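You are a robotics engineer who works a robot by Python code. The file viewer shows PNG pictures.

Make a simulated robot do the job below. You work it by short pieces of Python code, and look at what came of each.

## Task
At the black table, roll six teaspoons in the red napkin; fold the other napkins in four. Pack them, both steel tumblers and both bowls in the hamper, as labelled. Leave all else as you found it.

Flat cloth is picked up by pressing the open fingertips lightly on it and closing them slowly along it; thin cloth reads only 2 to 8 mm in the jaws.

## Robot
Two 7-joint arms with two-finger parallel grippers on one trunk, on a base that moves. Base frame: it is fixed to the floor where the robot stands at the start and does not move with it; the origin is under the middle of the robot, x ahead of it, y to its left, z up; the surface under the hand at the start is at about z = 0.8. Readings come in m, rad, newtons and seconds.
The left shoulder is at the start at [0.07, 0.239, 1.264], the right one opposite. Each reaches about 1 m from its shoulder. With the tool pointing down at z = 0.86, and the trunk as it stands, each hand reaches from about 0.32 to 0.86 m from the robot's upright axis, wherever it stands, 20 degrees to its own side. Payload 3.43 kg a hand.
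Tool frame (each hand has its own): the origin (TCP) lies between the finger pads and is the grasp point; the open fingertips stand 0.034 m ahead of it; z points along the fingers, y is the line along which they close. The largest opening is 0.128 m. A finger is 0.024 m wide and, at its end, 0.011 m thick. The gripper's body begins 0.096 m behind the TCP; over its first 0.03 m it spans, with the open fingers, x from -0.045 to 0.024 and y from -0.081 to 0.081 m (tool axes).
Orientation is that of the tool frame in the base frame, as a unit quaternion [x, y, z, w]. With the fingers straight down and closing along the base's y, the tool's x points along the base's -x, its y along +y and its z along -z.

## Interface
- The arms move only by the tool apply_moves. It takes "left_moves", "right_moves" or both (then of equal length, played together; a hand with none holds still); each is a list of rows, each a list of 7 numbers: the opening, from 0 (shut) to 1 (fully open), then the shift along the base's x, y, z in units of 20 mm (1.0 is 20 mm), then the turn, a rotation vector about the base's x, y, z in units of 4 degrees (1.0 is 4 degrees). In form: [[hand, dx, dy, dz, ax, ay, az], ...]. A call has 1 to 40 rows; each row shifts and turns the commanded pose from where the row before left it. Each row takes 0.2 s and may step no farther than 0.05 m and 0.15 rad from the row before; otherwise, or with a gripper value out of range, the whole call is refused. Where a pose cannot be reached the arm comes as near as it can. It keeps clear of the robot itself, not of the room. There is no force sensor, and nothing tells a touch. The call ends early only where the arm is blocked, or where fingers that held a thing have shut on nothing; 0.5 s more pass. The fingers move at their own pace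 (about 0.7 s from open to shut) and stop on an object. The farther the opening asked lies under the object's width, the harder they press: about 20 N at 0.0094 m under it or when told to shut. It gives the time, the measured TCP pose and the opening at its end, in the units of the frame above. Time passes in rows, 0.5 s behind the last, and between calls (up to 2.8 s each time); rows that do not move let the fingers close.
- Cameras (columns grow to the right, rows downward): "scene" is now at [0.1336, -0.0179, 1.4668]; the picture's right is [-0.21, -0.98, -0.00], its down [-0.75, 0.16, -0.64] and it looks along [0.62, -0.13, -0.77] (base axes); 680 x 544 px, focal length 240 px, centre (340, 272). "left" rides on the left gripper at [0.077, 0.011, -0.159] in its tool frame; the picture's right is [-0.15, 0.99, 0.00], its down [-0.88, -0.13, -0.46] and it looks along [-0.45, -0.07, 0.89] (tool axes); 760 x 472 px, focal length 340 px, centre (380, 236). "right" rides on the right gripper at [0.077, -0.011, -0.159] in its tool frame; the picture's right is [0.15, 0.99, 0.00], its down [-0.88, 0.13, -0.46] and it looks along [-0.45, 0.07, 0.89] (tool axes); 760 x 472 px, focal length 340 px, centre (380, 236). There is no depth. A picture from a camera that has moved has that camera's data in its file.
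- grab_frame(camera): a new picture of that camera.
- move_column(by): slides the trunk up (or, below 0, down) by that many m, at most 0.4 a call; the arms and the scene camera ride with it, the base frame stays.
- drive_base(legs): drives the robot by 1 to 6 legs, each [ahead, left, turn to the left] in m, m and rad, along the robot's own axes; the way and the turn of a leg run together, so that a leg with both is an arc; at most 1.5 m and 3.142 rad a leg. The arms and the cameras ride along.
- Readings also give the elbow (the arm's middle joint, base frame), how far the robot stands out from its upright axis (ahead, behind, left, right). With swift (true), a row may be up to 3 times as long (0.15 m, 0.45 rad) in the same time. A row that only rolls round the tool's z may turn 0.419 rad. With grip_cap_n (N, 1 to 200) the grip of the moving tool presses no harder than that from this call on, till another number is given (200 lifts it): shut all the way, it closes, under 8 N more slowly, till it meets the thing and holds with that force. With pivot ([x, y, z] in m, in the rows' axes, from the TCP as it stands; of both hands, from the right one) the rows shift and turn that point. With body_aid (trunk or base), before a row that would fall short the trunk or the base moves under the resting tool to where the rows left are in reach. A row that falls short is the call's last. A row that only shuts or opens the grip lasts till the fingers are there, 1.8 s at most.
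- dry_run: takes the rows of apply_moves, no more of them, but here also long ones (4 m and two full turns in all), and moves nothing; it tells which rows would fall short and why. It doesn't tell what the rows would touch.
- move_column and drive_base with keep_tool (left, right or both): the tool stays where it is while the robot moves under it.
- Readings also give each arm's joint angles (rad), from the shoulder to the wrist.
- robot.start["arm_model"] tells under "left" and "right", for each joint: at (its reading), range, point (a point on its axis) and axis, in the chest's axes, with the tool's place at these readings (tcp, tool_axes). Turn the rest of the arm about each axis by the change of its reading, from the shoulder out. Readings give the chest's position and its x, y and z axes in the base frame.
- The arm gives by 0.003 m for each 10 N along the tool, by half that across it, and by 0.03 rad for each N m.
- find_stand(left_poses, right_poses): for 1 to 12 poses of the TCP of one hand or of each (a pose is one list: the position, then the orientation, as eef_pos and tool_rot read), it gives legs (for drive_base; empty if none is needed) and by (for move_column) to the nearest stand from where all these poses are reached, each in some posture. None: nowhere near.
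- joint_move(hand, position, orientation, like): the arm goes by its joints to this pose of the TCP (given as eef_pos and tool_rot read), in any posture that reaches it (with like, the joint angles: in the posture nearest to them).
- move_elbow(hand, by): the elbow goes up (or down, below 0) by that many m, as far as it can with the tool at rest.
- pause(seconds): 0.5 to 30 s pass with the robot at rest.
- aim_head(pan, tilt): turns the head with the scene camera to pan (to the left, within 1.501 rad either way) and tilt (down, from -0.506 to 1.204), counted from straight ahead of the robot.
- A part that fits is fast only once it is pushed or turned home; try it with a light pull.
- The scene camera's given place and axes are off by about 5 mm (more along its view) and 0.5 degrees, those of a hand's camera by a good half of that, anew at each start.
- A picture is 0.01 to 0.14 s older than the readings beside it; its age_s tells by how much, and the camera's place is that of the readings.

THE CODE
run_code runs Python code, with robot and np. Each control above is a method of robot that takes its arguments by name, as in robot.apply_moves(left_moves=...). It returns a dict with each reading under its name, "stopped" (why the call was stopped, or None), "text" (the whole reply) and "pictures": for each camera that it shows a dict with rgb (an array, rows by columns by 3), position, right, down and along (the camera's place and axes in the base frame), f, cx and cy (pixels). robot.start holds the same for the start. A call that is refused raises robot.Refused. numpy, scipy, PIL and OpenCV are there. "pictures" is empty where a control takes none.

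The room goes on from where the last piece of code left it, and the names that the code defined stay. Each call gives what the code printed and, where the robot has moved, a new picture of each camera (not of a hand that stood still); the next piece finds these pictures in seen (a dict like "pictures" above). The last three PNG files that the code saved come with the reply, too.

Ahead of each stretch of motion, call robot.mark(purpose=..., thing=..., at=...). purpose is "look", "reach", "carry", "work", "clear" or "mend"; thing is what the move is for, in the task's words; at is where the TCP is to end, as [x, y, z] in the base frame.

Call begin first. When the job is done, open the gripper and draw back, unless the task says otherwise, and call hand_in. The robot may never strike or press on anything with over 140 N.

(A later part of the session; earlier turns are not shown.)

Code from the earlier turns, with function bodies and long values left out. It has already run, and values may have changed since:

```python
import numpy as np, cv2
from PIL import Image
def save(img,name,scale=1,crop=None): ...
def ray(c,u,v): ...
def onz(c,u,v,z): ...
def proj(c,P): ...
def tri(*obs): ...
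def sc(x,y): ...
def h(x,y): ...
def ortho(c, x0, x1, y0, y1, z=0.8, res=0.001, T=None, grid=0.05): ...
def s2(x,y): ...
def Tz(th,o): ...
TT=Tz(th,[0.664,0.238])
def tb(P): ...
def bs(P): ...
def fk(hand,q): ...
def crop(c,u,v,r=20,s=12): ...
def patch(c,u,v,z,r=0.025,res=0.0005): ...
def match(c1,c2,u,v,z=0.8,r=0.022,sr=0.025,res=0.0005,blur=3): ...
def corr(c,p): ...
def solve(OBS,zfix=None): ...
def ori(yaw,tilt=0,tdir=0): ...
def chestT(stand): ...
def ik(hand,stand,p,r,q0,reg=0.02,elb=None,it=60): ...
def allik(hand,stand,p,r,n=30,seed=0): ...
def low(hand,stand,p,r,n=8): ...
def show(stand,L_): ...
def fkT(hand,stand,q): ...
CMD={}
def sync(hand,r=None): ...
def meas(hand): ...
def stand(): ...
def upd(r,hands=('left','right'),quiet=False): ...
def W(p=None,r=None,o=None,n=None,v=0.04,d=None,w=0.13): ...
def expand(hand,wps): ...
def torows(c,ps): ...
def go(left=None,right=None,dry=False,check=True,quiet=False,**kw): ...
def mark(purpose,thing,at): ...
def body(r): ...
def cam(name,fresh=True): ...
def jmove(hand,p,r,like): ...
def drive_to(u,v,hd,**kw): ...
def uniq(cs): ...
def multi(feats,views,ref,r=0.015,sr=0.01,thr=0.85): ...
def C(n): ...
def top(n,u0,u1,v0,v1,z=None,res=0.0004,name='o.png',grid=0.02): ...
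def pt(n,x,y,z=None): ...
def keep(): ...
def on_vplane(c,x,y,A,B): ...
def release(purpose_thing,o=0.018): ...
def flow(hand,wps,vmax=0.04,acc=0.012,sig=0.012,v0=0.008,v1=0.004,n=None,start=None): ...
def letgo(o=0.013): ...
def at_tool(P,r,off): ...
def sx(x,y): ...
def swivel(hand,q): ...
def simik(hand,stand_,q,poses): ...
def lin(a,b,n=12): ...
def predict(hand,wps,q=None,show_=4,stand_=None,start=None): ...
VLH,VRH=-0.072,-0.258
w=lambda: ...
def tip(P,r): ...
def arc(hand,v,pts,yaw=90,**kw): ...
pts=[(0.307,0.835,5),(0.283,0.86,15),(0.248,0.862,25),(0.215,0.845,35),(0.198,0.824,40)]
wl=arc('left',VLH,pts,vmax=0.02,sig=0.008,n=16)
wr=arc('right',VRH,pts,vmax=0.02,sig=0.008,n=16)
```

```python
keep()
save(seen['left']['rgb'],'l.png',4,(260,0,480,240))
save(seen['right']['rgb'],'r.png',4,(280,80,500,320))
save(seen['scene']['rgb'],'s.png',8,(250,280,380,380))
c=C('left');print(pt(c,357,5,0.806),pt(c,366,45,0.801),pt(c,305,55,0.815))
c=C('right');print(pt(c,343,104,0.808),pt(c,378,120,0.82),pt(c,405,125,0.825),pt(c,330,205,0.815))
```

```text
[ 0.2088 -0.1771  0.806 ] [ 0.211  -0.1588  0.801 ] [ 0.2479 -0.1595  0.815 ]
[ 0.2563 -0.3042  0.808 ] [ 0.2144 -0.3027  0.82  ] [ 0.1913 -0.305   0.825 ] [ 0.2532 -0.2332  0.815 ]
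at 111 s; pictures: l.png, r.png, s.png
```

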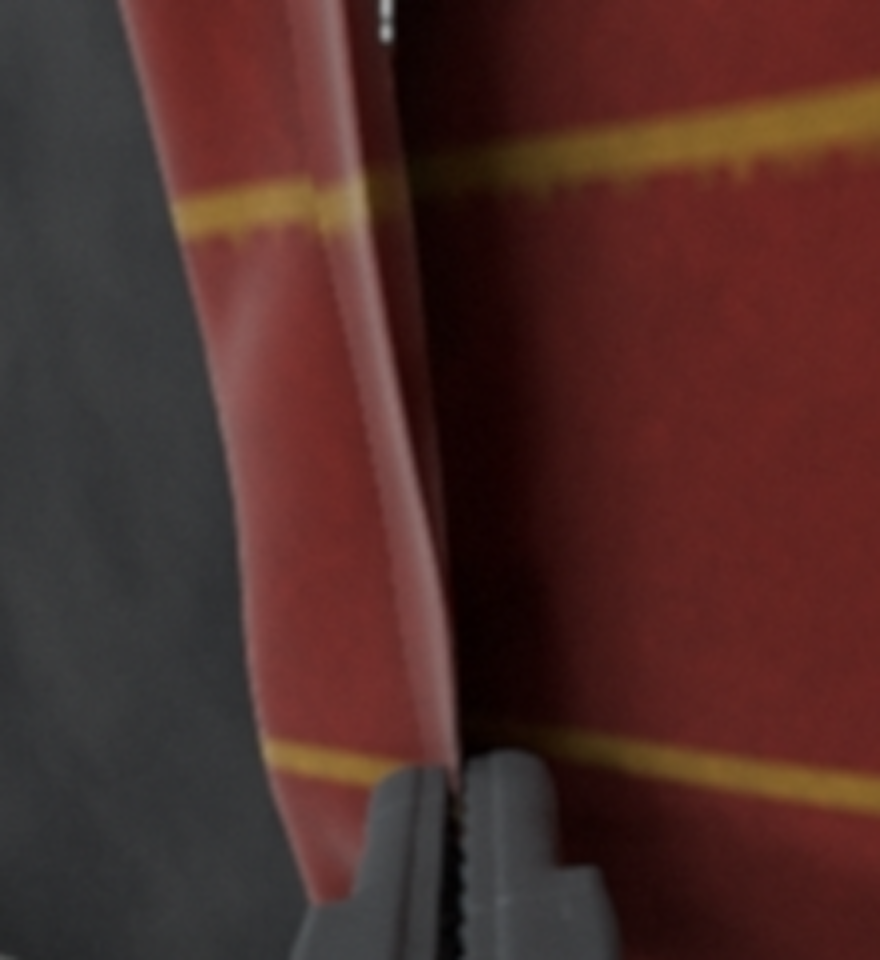

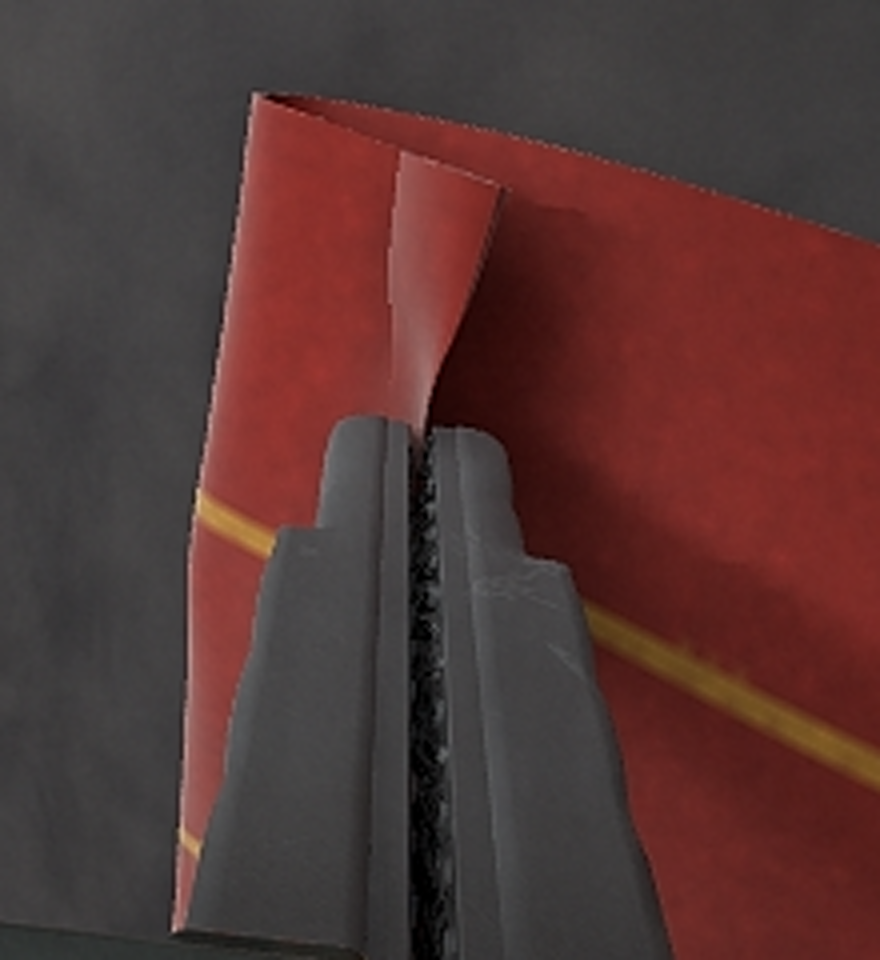

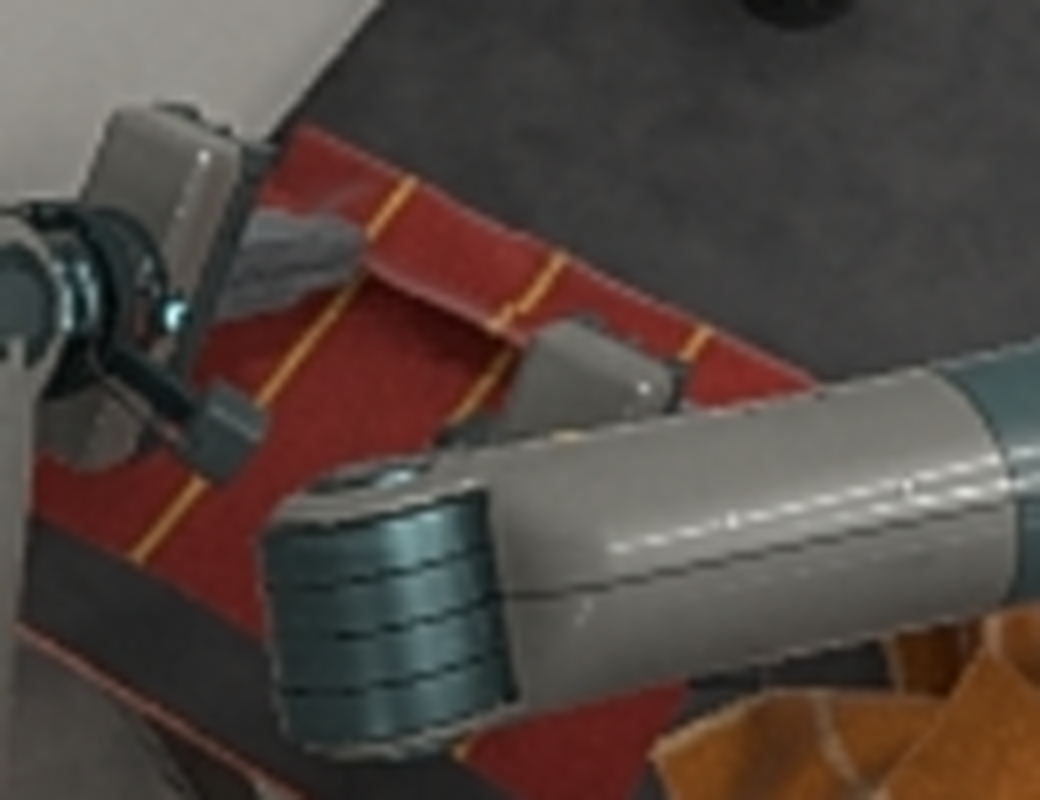

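```python
s_=stand()
for dz,du,dv in ((0.12,0,0),(0.16,0,0),(0.19,0,0),(0.15,-0.05,-0.03)):
    sd=(s_[0]+du,s_[1]+dv,s_[2],dz);print(sd)
    w=flow('left',[((0.13,VLH,0.885),ori(90,30,0)),((0.065,VLH,0.865),ori(90)),((0.065,VLH,0.835),)])
    q1,c1=predict('left',w,show_=0,stand_=sd);print(np.round(q1,2))
    w=flow('left',[((0.09,VLH,0.92),ori(90,12,0)),((0.2,VLH,0.95),ori(90,12,0)),((0.295,VLH,0.85),ori(90,0,0))],start=c1)
    q2,c2=predict('left',w,q1,show_=0,stand_=sd,start=c1);print(np.round(q2,2))
```

```text
(np.float64(-0.22434106192642667), np.float64(-0.5179223763593568), np.float64(41.17188733853925), 0.12)
left rows 10 max elbow v -0.198, min elbow z 0.963, max wrist v -0.072, min j6 -2.01, max err 0.000
[ 0.23  0.04 -0.3   1.75  0.11 -1.96  1.17]
left rows 14 max elbow v -0.174, min elbow z 0.975, max wrist v -0.072, min j6 -2.01, max err 0.000
[ 0.73 -0.23 -0.36  0.87  0.07 -1.63  1.27]
(np.float64(-0.22434106192642667), np.float64(-0.5179223763593568), np.float64(41.17188733853925), 0.16)
left rows 10 max elbow v -0.209, min elbow z 1.001, max wrist v -0.072, min j6 -1.90, max err 0.000
[ 0.2   0.02 -0.28  1.65  0.08 -1.84  1.15]
left rows 14 max elbow v -0.179, min elbow z 1.011, max wrist v -0.072, min j6 -1.90, max err 0.000
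[ 0.74 -0.25 -0.31  0.72  0.03 -1.5   1.25]
(np.float64(-0.22434106192642667), np.float64(-0.5179223763593568), np.float64(41.17188733853925), 0.19)
left rows 10 max elbow v -0.216, min elbow z 1.030, max wrist v -0.072, min j6 -1.81, max err 0.000
[ 0.19  0.01 -0.27  1.58  0.07 -1.76  1.13]
left rows 14 max elbow v -0.177, min elbow z 1.039, max wrist v -0.072, min j6 -1.82, max err 0.000
[ 0.78 -0.27 -0.3   0.55  0.02 -1.37  1.24]
(np.float64(-0.27434106192642665), np.float64(-0.5479223763593568), np.float64(41.17188733853925), 0.15)
left rows 10 max elbow v -0.211, min elbow z 1.005, max wrist v -0.072, min j6 -1.86, max err 0.000
[ 0.34 -0.   -0.29  1.48  0.1  -1.81  1.15]
left rows 14 max elbow v -0.184, min elbow z 1.021, max wrist v -0.072, min j6 -1.87, max err 0.018
[ 0.96 -0.29 -0.29  0.33  0.07 -1.31  1.24]
at 111 s; pictures: none, as the robot has not moved
```

```python
mark('clear','red napkin',(0.15,VRH,0.88))
w=lambda:[W(d=(-0.003,0,-0.003),n=1),W(d=(-0.002,0,0.002),o=0.02,n=1),W(d=(-0.002,0,0.002),n=2),W(d=(-0.022,0,0.022),o=0.03,n=2)]
go(left=w(),right=w())
mark('reach','red napkin, near edge',(0.07,VRH,0.88))
body(robot.move_column(by=0.045))
wl=flow('left',[((0.075,VLH,0.885),ori(90))],n=9);wr=flow('right',[((0.075,VRH+0.008,0.885),ori(90))],n=9)
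predict('left',wl,show_=0)
go(left=wl,right=wr)
```

```text
114.2 left p [ 0.1469 -0.0716  0.873 ] err mm [-0.2  0.4 -0. ] deg [-0.3  0.1 -0.1] open 0.0301 elb [-0.28 -0.25  0.96] q [ 0.09 -0.   -0.13  1.87  0.38 -1.36  1.02]
114.2 right p [ 0.1462 -0.2575  0.8735] err mm [-1.   0.5  0.5] deg [ 0.  -0.1 -0.1] open 0.0304 elb [ 0.26 -0.45  1.13] q [ 0.95  0.14 -1.88  1.87  0.48 -2.02  0.97]
115.3 left p [ 0.1458 -0.0714  0.9178] err mm [0. 0. 0.] deg [0. 0. 0.] open 0.0301 elb [-0.28 -0.25  1.  ] q [ 0.09  0.   -0.13  1.87  0.39 -1.36  1.02]
115.3 right p [ 0.1463 -0.2579  0.9178] err mm [0. 0. 0.] deg [0. 0. 0.] open 0.0304 elb [ 0.26 -0.45  1.17] q [ 0.95  0.14 -1.89  1.86  0.48 -2.01  0.97]
stand [-0.224 -0.518 41.172  0.165] [0.62, 0.3, 0.3, 0.34]
left rows 9 max elbow v -0.200, min elbow z 1.005, max wrist v -0.070, min j6 -1.96, max err 0.000
118.0 left p [ 0.076  -0.0723  0.886 ] err mm [ 1.  -0.3  1. ] deg [ 0.3 -0.1  0. ] open 0.0301 elb [-0.22 -0.2   1.02] q [ 0.26  0.01 -0.3   1.72  0.09 -1.96  1.17]
118.0 right p [ 0.0749 -0.2492  0.8859] err mm [-0.1  0.8  0.9] deg [-0.2  0.4  0. ] open 0.0304 elb [ 0.29 -0.5   1.18] q [ 0.93  0.29 -1.7   1.86  0.89 -1.48  0.79]
at 118 s; pictures: scene, right, left
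```

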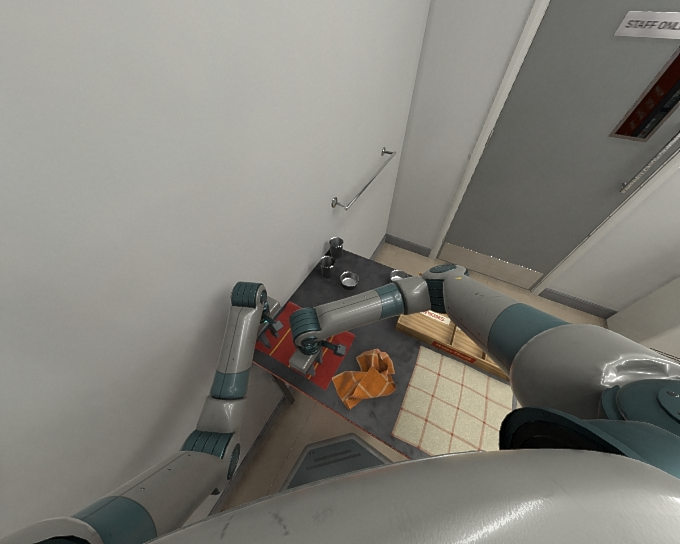

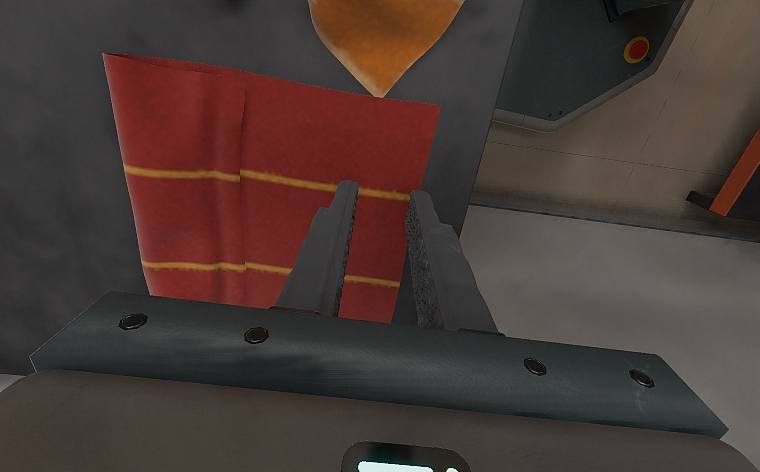

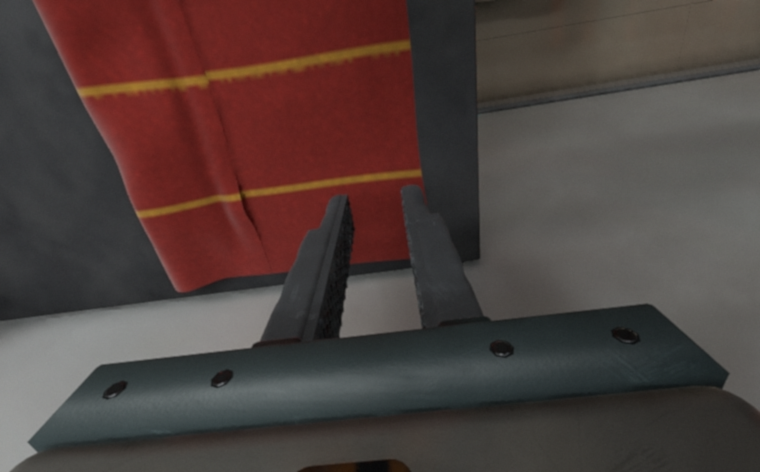

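```python
keep()
a=ortho(C('right'),0.0,0.32,-0.33,-0.12,z=0.801,res=0.0003,T=TT,grid=0.02);b=ortho(C('left'),0.0,0.32,-0.18,0.03,z=0.801,res=0.0003,T=TT,grid=0.02)
Image.fromarray(np.hstack([b,a])).save('o.png')
```

```text
at 118 s; pictures: o.png
```

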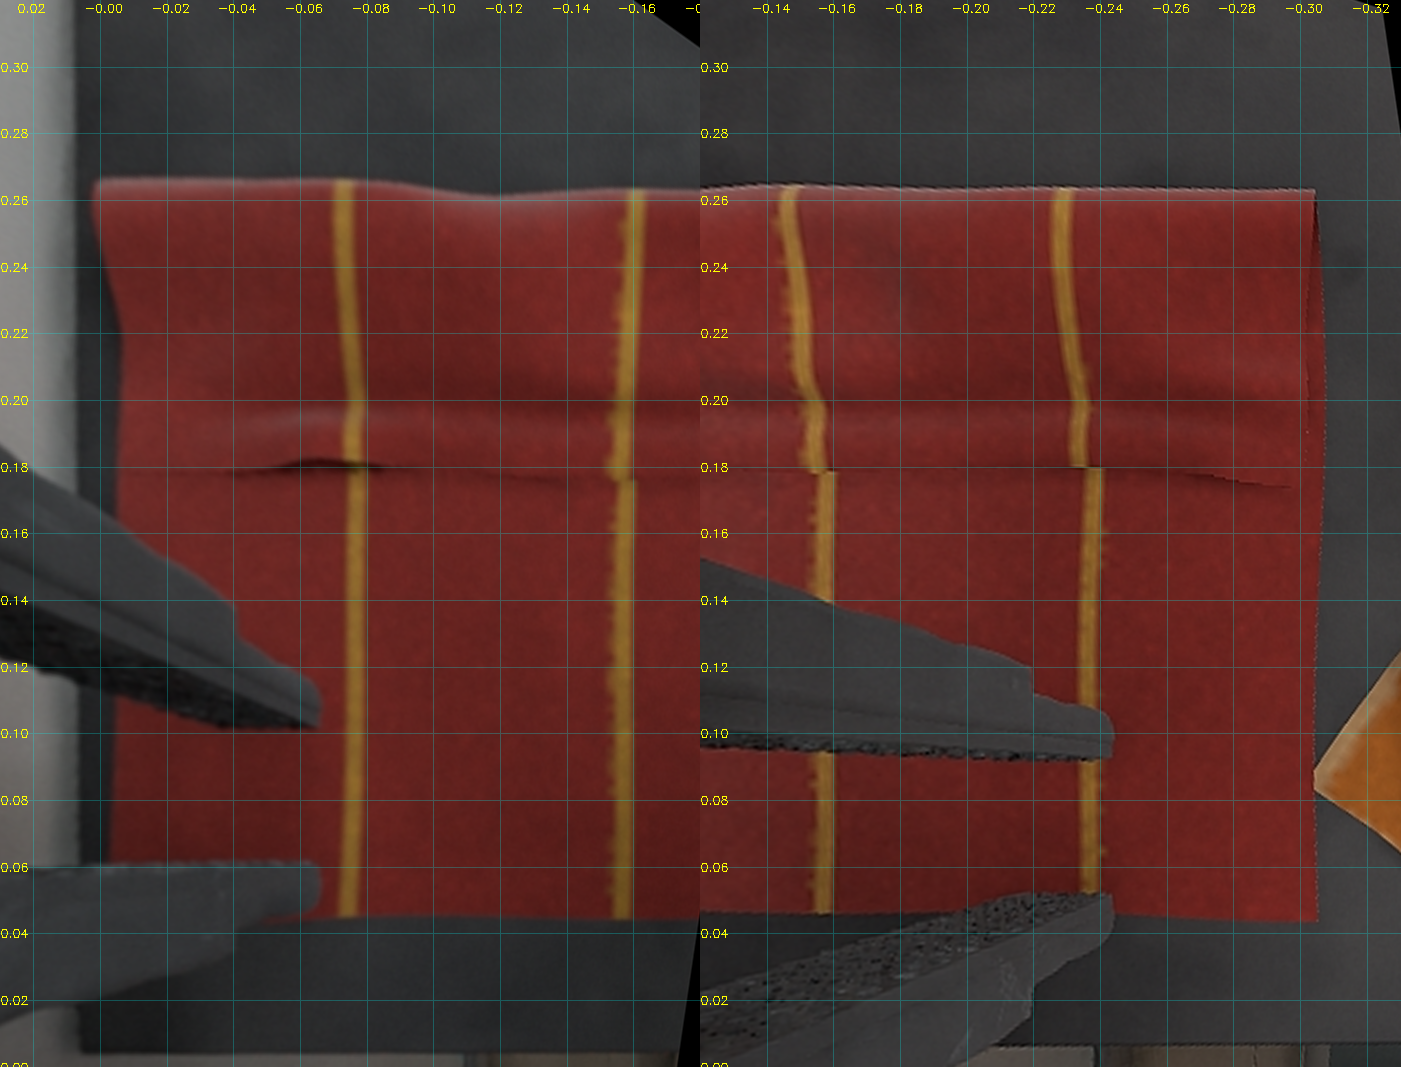

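```python
VRH=-0.25
def pinch_w(P,r=None,o=0.03,z=0.8338):
    return [W((P[0],P[1],0.85),r,o,n=2),W((P[0],P[1],0.839),n=2),W((P[0],P[1],z),n=2),W(d=(0,0,-0.0002),o=o*0.66,n=1),W(d=(0,0,0.0002),o=o*0.4,n=1),W(d=(0,0,0.0002),o=0.0,n=1),W(n=2)]
mark('reach','red napkin, near edge',(0.066,VRH,0.834))
go(left=pinch_w((0.0655,VLH),z=0.8334),right=pinch_w((0.0665,VRH)))
```

```text
135.1 left p [ 0.0661 -0.0721  0.835 ] err mm [ 0.6 -0.1  1.4] deg [ 0.1 -0.  -0.1] open 0.0022 elb [-0.24 -0.21  1.02] q [ 0.22  0.02 -0.29  1.63  0.08 -1.83  1.15]
135.1 right p [ 0.0669 -0.2503  0.835 ] err mm [ 0.4 -0.3  1. ] deg [-0. -0.  0.] open 0.0019 elb [ 0.27 -0.51  1.15] q [ 0.86  0.26 -1.73  1.76  0.82 -1.4   0.76]
at 135 s; pictures: scene, right, left
```

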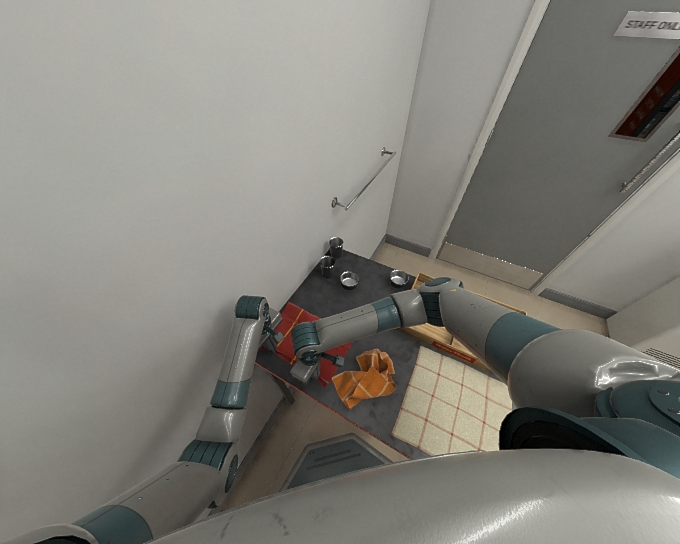

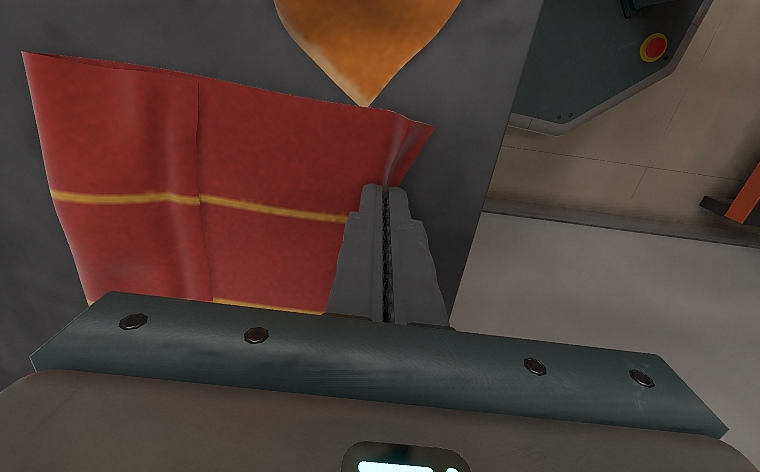

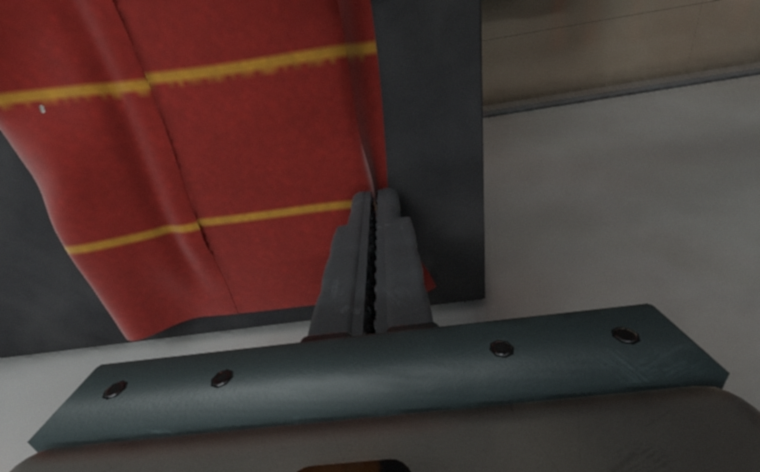

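```python
keep()
c=C('right');print(pt(c,200,200,0.803),pt(c,50,195,0.81))
pts=[(0.075,0.84,8),(0.11,0.885,15),(0.19,0.915,15),(0.25,0.895,10),(0.288,0.85,3),(0.30,0.815,0)]
wl=arc('left',VLH,pts,vmax=0.025,sig=0.01,n=20);wr=arc('right',VRH,pts,vmax=0.025,sig=0.01,n=20)
predict('left',wl,show_=0);predict('right',wr,show_=0)
mark('work','red napkin, wrap over the teaspoons',wr[-1]['p'])
go(left=wl,right=wr)
```

```text
[ 0.1767 -0.2363  0.803 ] [ 0.2589 -0.2298  0.81  ]
left rows 20 max elbow v -0.177, min elbow z 1.013, max wrist v -0.072, min j6 -1.84, max err 0.000
right rows 20 max elbow v -0.472, min elbow z 1.151, max wrist v -0.250, min j6 -1.71, max err 0.000
139.9 left p [ 0.3024 -0.0725  0.8489] err mm [ 2.4 -0.5 -0.1] deg [ 0.3 -0.2 -0.1] open 0.0022 elb [-0.02 -0.18  1.16] q [ 0.79 -0.27 -0.31  0.62  0.03 -1.43  1.25]
139.9 right p [ 0.3009 -0.2507  0.8491] err mm [ 0.9 -0.7  0.1] deg [-0.2  0.2  0. ] open 0.0019 elb [ 0.34 -0.56  1.22] q [ 1.    0.48 -1.62  1.47  1.08 -1.23  0.23]
at 140 s; pictures: scene, right, left
```

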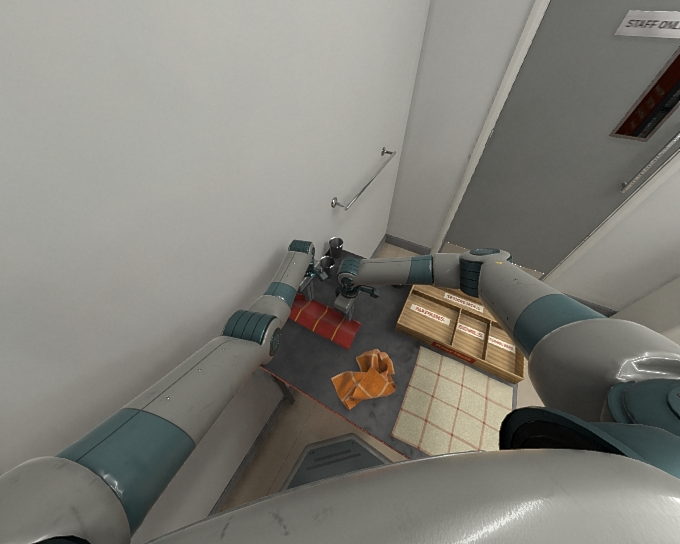

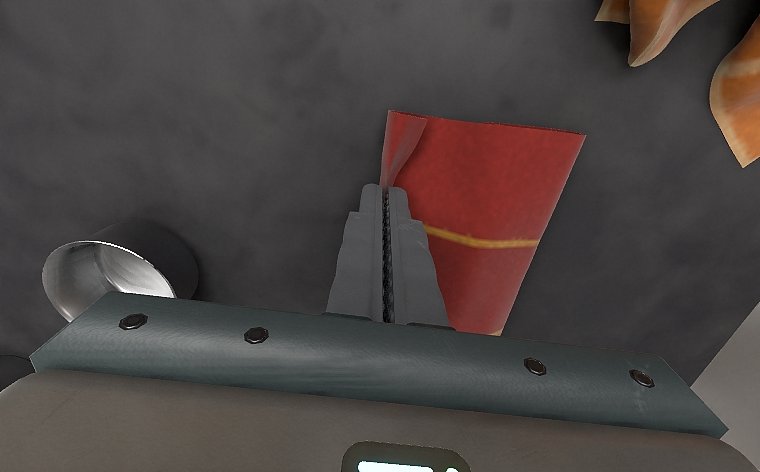

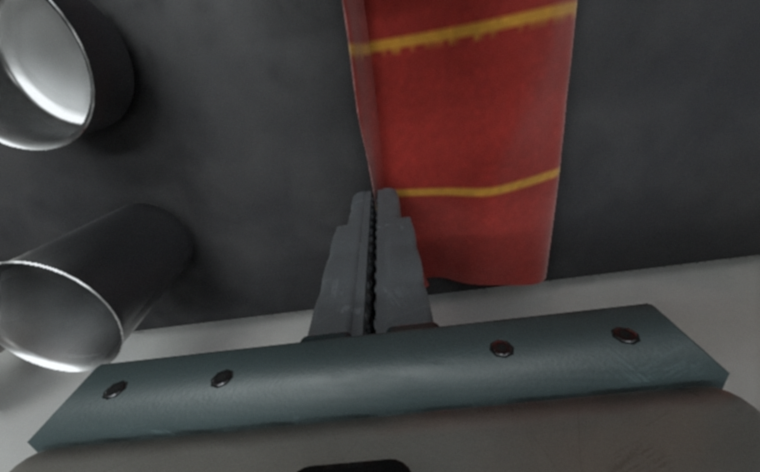

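```python
keep()
a=ortho(C('right'),0.14,0.36,-0.33,-0.12,z=0.812,res=0.0003,T=TT,grid=0.02);b=ortho(C('left'),0.14,0.36,-0.18,0.03,z=0.812,res=0.0003,T=TT,grid=0.02)
Image.fromarray(np.hstack([b,a])).save('o.png')
save(seen['scene']['rgb'],'s.png',8,(270,270,390,370))
```

```text
at 140 s; pictures: o.png, s.png
```

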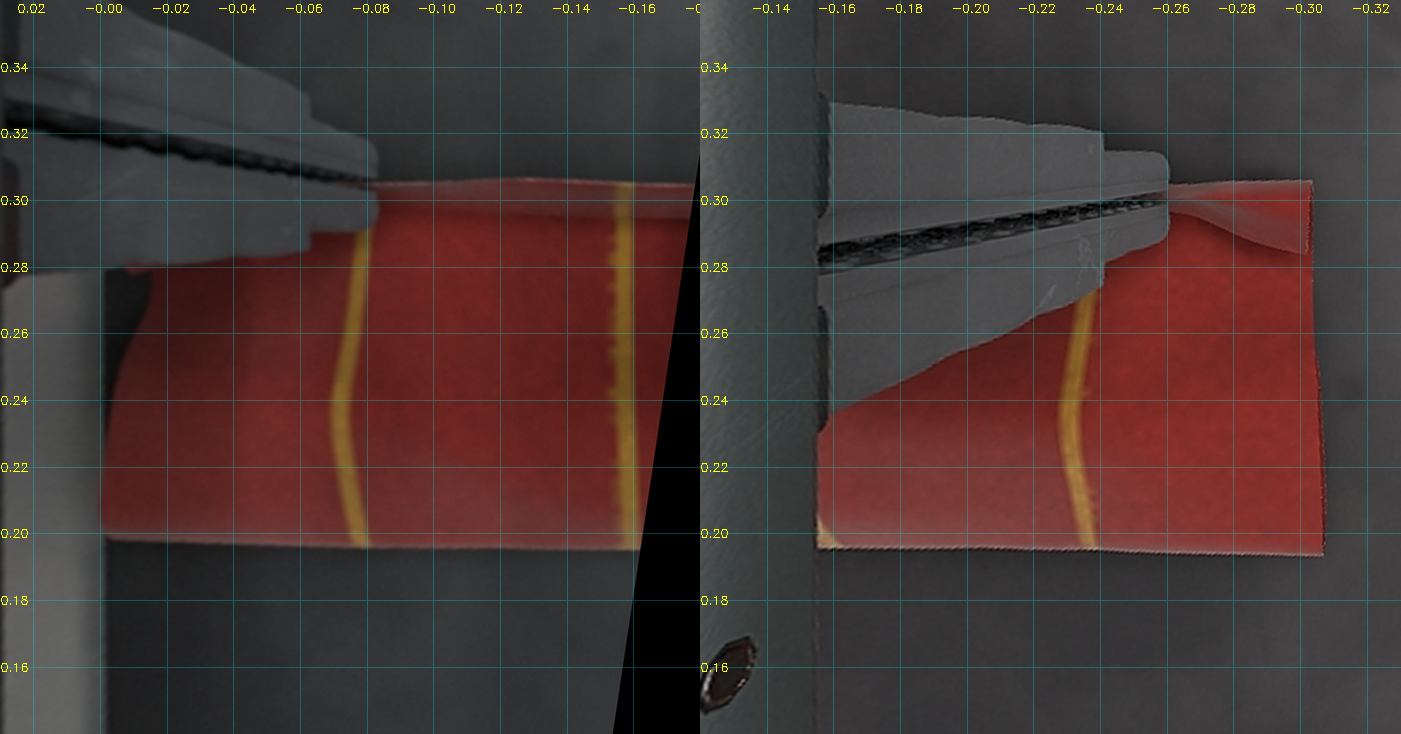

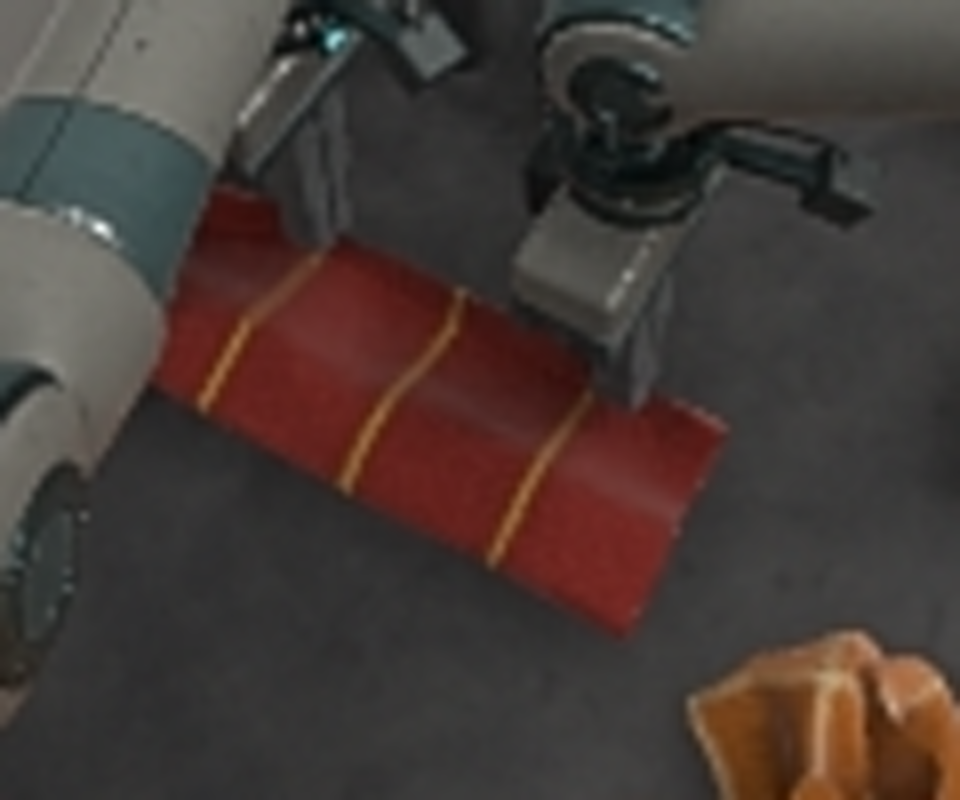

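```python
r10=ori(90,10,0)
mark('work','red napkin, draw the wrap snug',tip((0.321,VRH,0.811),r10))
go(left=[W(tip((0.321,VLH,0.811),r10),r10,n=4)],right=[W(tip((0.321,VRH,0.811),r10),r10,n=4)])
mark('clear','red napkin',(0.235,-0.16,0.90))
def rel(): return [W(d=(0.002,0,0.001),o=0.022,n=1),W(d=(0.002,0,0.001),n=2)]
sL=dict(CMD['left'],p=CMD['left']['p']+(0.004,0,0.002),o=0.022);sR=dict(CMD['right'],p=CMD['right']['p']+(0.004,0,0.002),o=0.022)
wl=rel()+flow('left',[(sL['p']+(-0.002,0,0.05),ori(90,14,0)),((0.2,-0.085,0.93),ori(90,28,0)),((0.0,-0.12,0.93),ori(85,38,0),0.03)],start=sL)
wr=rel()+flow('right',[(sR['p']+(0,0,0.05),),((0.27,-0.24,0.905),ori(90),0.06),((0.235,-0.17,0.895),None,0.08)],start=sR,n=len(wl)-2)
predict('left',wl,show_=0)
go(left=wl,right=wr)
```

```text
141.3 left p [ 0.3166 -0.0732  0.8449] err mm [ 1.5 -1.2  0.4] deg [ 0.4 -0.2 -0.1] open 0.0022 elb [-0.05 -0.19  1.13] q [ 0.69 -0.24 -0.29  0.8   0.06 -1.35  1.22]
141.3 right p [ 0.3159 -0.2506  0.845 ] err mm [ 0.8 -0.6  0.5] deg [0.  0.1 0.1] open 0.0019 elb [ 0.34 -0.55  1.22] q [ 1.02  0.46 -1.7   1.51  0.89 -1.26  0.38]
left rows 17 max elbow v -0.185, min elbow z 1.000, max wrist v -0.072, min j6 -1.57, max err 0.000
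146.0 left p [ 0.0021 -0.1207  0.9304] err mm [ 2.1 -0.7  0.4] deg [ 0.2 -0.   0.2] open 0.0282 elb [-0.42 -0.29  1.01] q [-0.22  0.16 -0.11  2.24  0.44 -1.4   1.01]
146.0 right p [ 0.2357 -0.1704  0.8954] err mm [ 0.7 -0.4  0.4] deg [-0.   0.3  0.2] open 0.079 elb [ 0.32 -0.49  1.23] q [ 1.06  0.3  -1.6   1.45  1.1  -1.34  0.35]
at 146 s; pictures: scene, right, left
```

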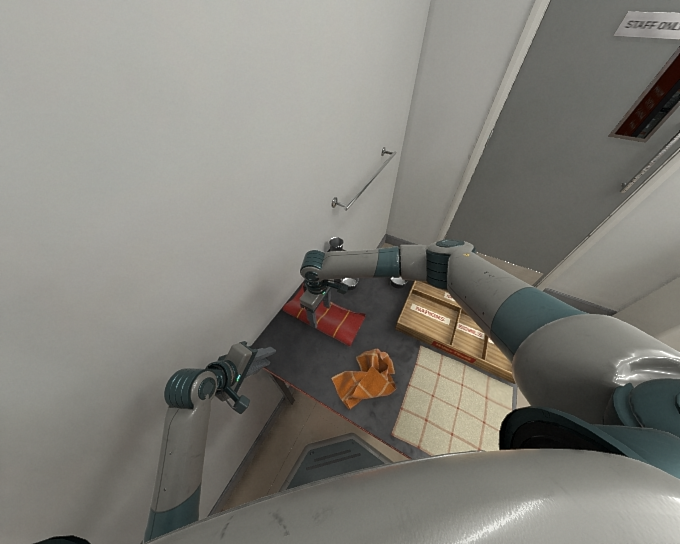

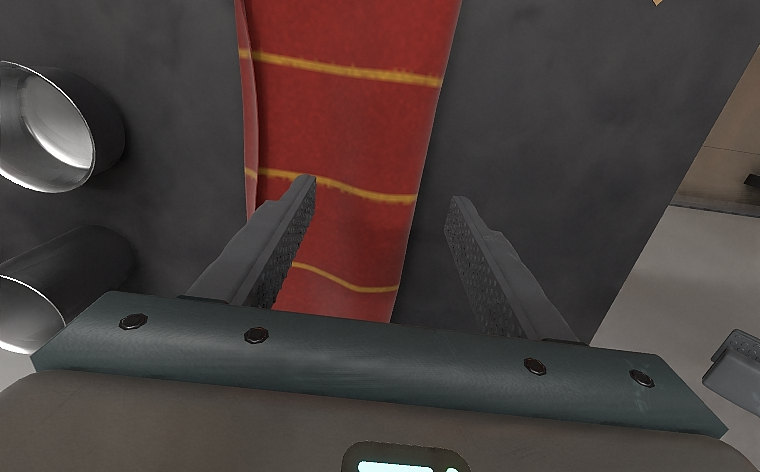

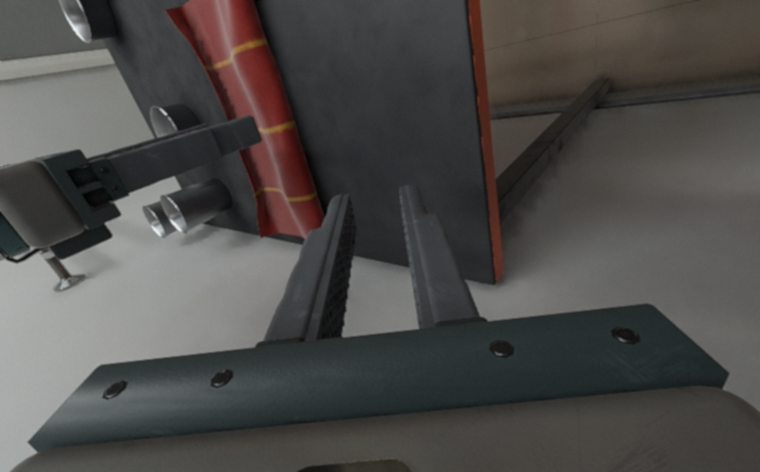

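```python
keep()
top('right',0.14,0.40,-0.30,0.0,z=0.803,res=0.0003)
save(seen['left']['rgb'],'l.png',4,(140,0,360,260))
save(seen['scene']['rgb'],'s.png',8,(270,270,390,370))
```

```text
at 146 s; pictures: o.png, l.png, s.png
```

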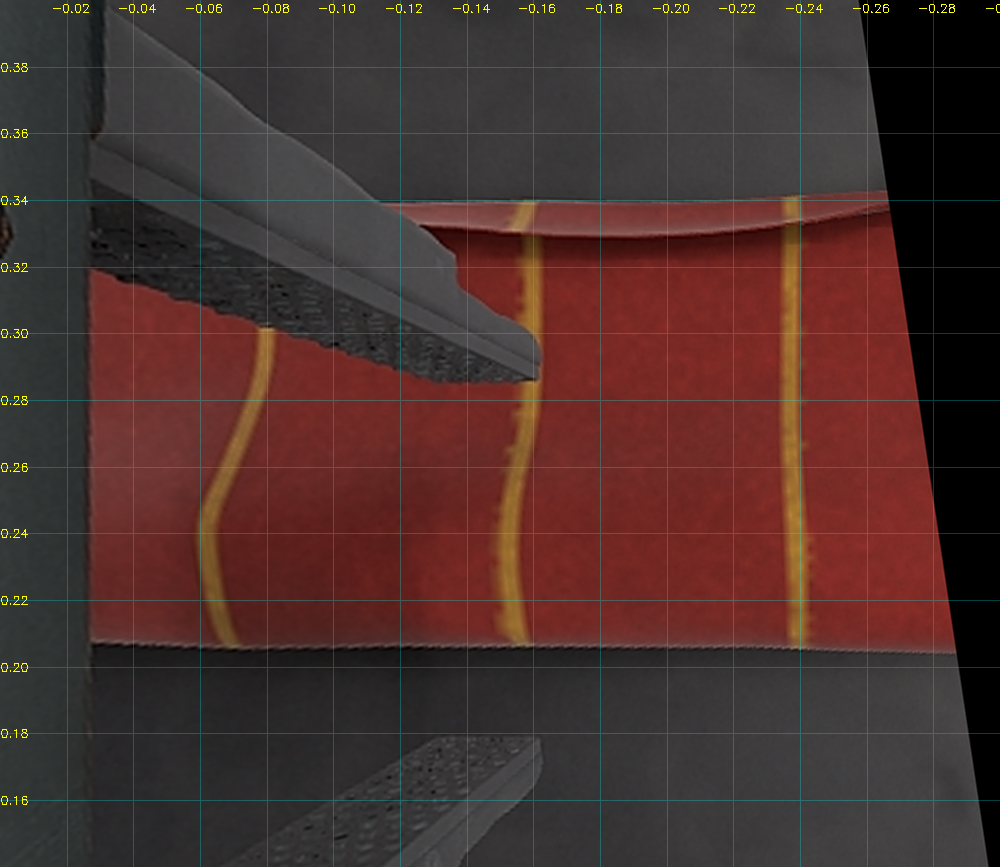

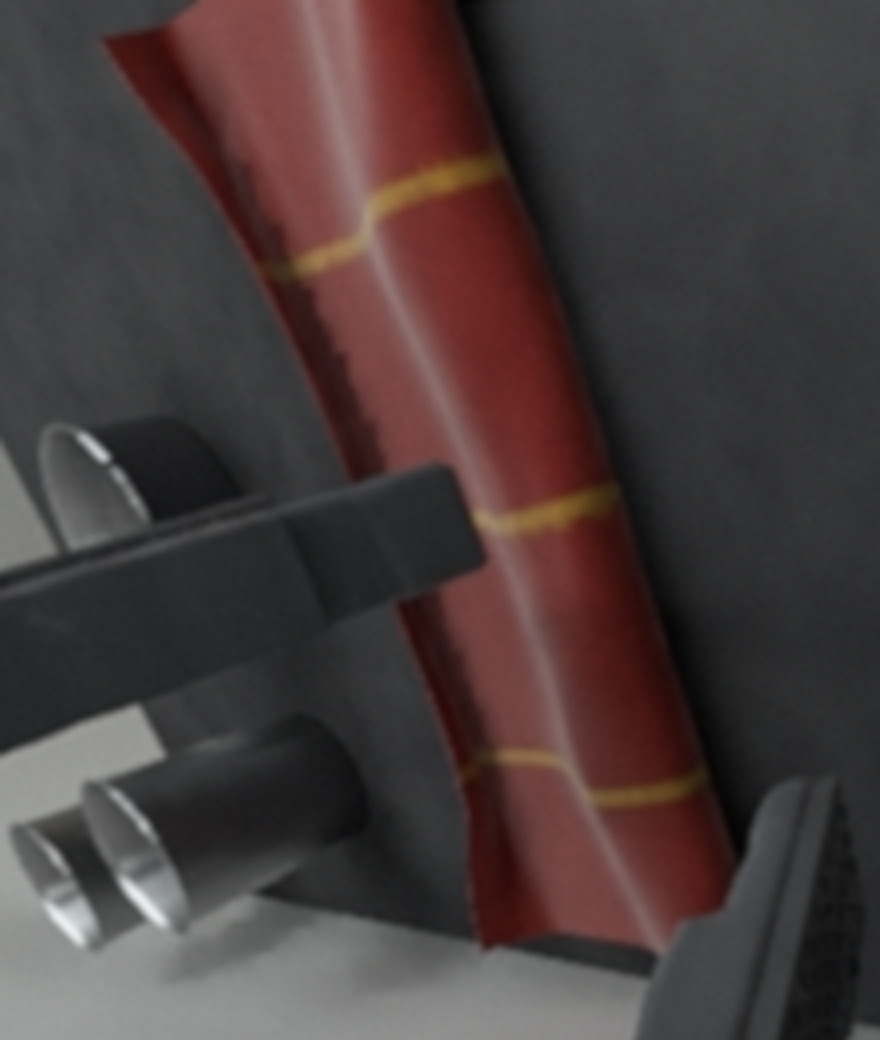

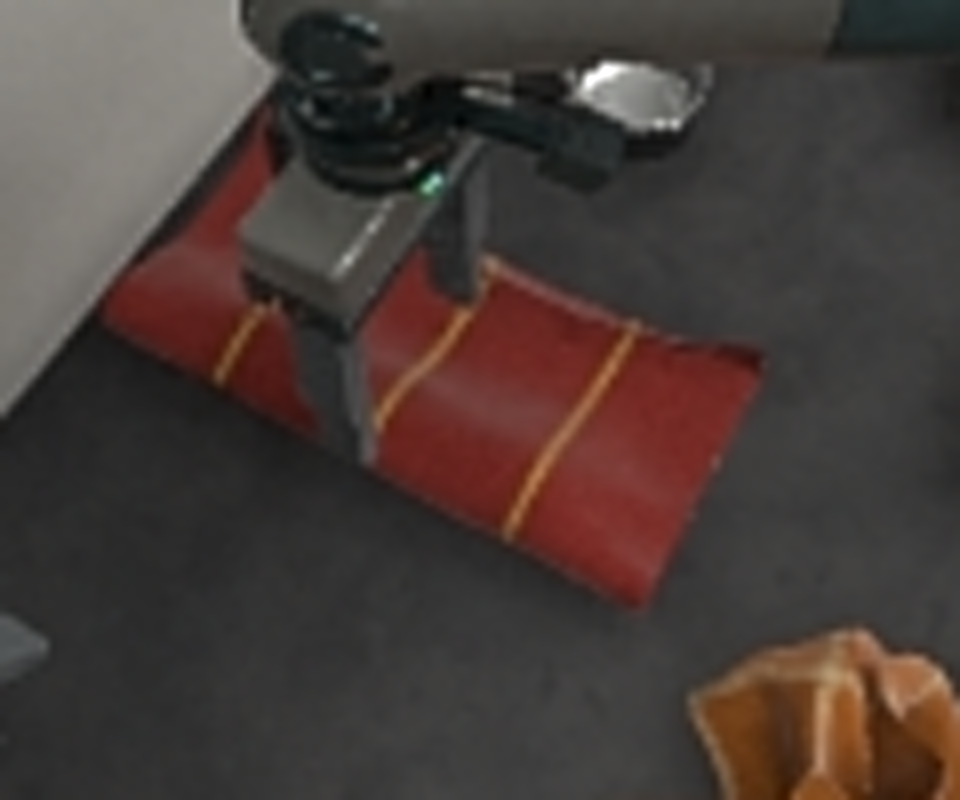

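```python
g=np.array([0.2335,-0.157,0.836])
mark('reach','spoon roll',g)
go(right=flow('right',[(g+(0,0,0.04),None,0.076),(g,)],vmax=0.02))
go(right=[W(d=(0,0,0.0002),o=0.05,n=1),W(d=(0,0,-0.0002),o=0.03,n=1),W(d=(0,0,0.0002),o=0.0,n=1),W(n=3)],grip_cap_n=10)
```

```text
147.4 right p [ 0.2344 -0.1567  0.8369] err mm [0.9 0.3 0.9] deg [-0.2  0.4  0. ] open 0.076 elb [ 0.29 -0.47  1.2 ] q [ 1.    0.22 -1.64  1.26  1.08 -1.24  0.28]
156.2 right p [ 0.2339 -0.1568  0.8372] err mm [0.4 0.2 1. ] deg [0. 0. 0.] open 0.0105 elb [ 0.29 -0.47  1.2 ] q [ 1.    0.22 -1.64  1.26  1.08 -1.24  0.28]
at 156 s; pictures: scene, right
```

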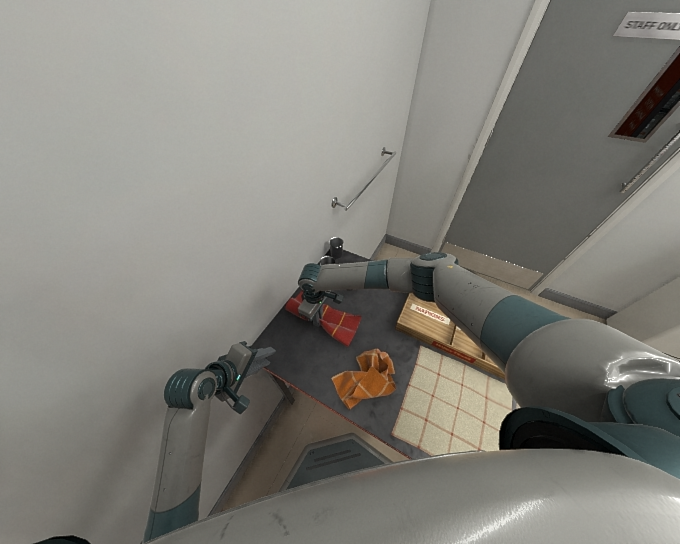

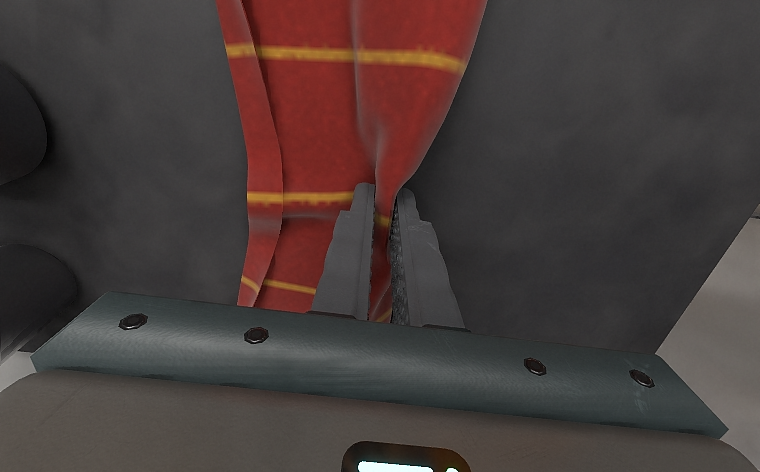

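```python
keep()
mark('work','spoon roll, bring the end under',(0.21,-0.16,0.925))
go(right=flow('right',[((0.23,-0.158,0.87),),((0.21,-0.165,0.925),)],vmax=0.02))
save(cam('left')['rgb'],'l.png',3,(60,0,400,300))
```

```text
157.9 right p [ 0.2108 -0.1649  0.9257] err mm [0.8 0.1 0.7] deg [0. 0. 0.] open 0.0102 elb [ 0.32 -0.48  1.24] q [ 1.1   0.29 -1.61  1.54  1.12 -1.39  0.44]
at 158 s; pictures: scene, right, l.png
```

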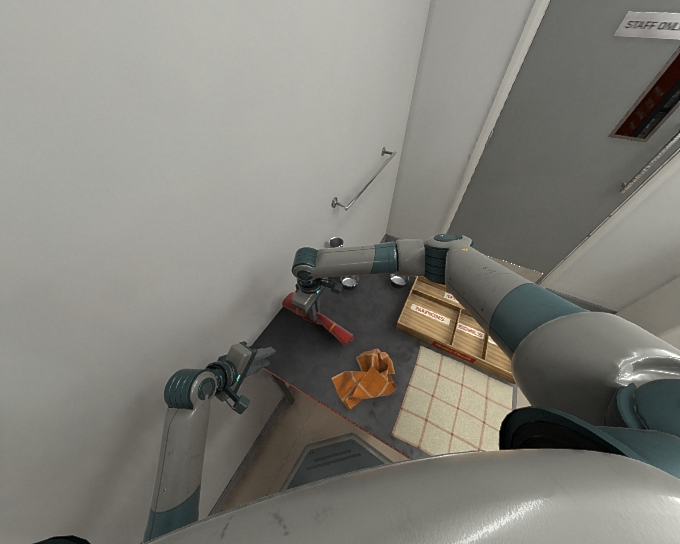

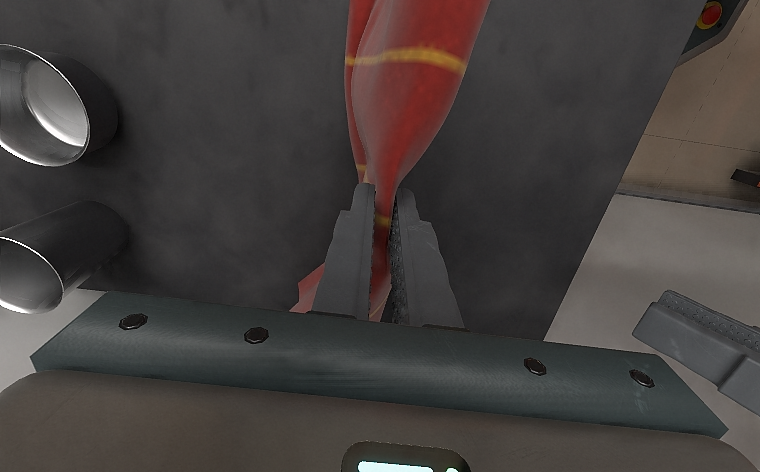

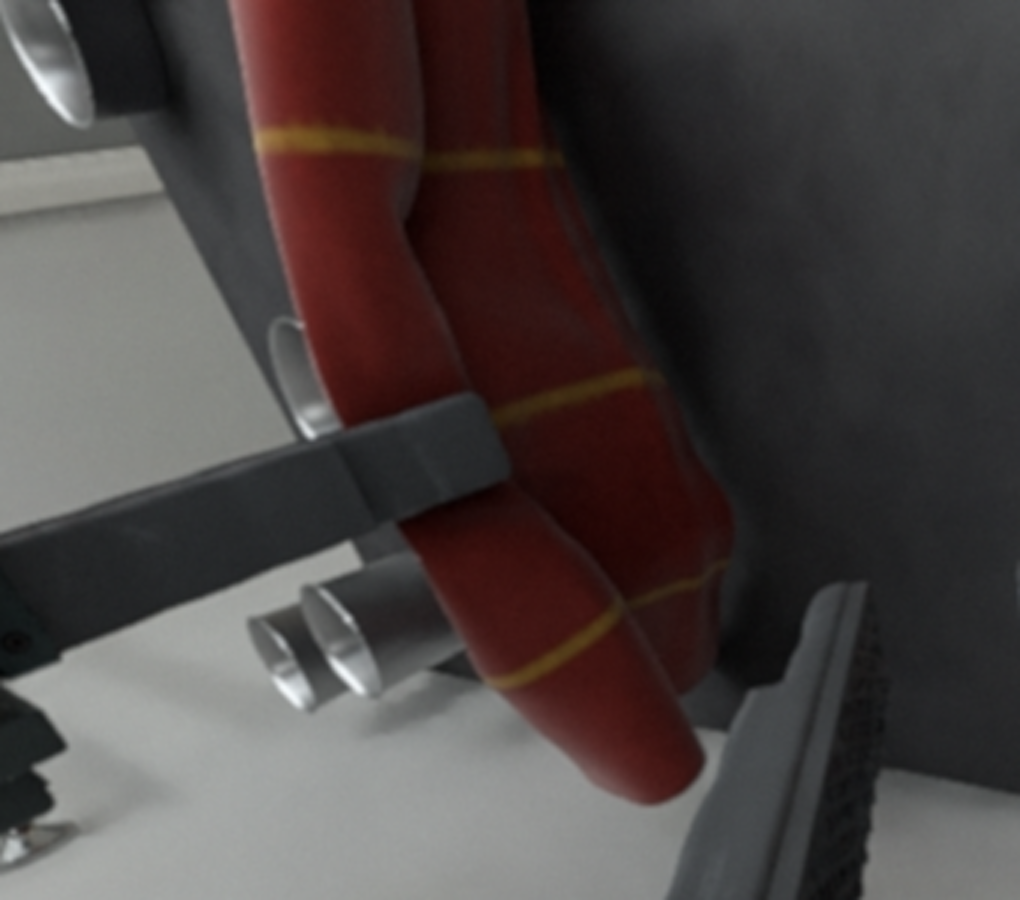

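```python
keep()
mark('work','spoon roll, bring the end under',(0.345,-0.17,0.84))
go(right=flow('right',[((0.225,-0.166,0.927),),((0.26,-0.168,0.902),),((0.31,-0.17,0.865),),((0.345,-0.17,0.841),)],vmax=0.018))
save(cam('left')['rgb'],'l.png',4,(120,0,340,280))
save(cam('scene')['rgb'],'s.png',8,(270,260,390,360))
```

```text
161.4 right p [ 0.3457 -0.1703  0.8423] err mm [ 0.7 -0.3  1.3] deg [0.  0.1 0.2] open 0.0105 elb [ 0.31 -0.48  1.22] q [ 1.03  0.28 -1.57  1.05  1.18 -1.2  -0.01]
at 162 s; pictures: scene, right, l.png, s.png
```

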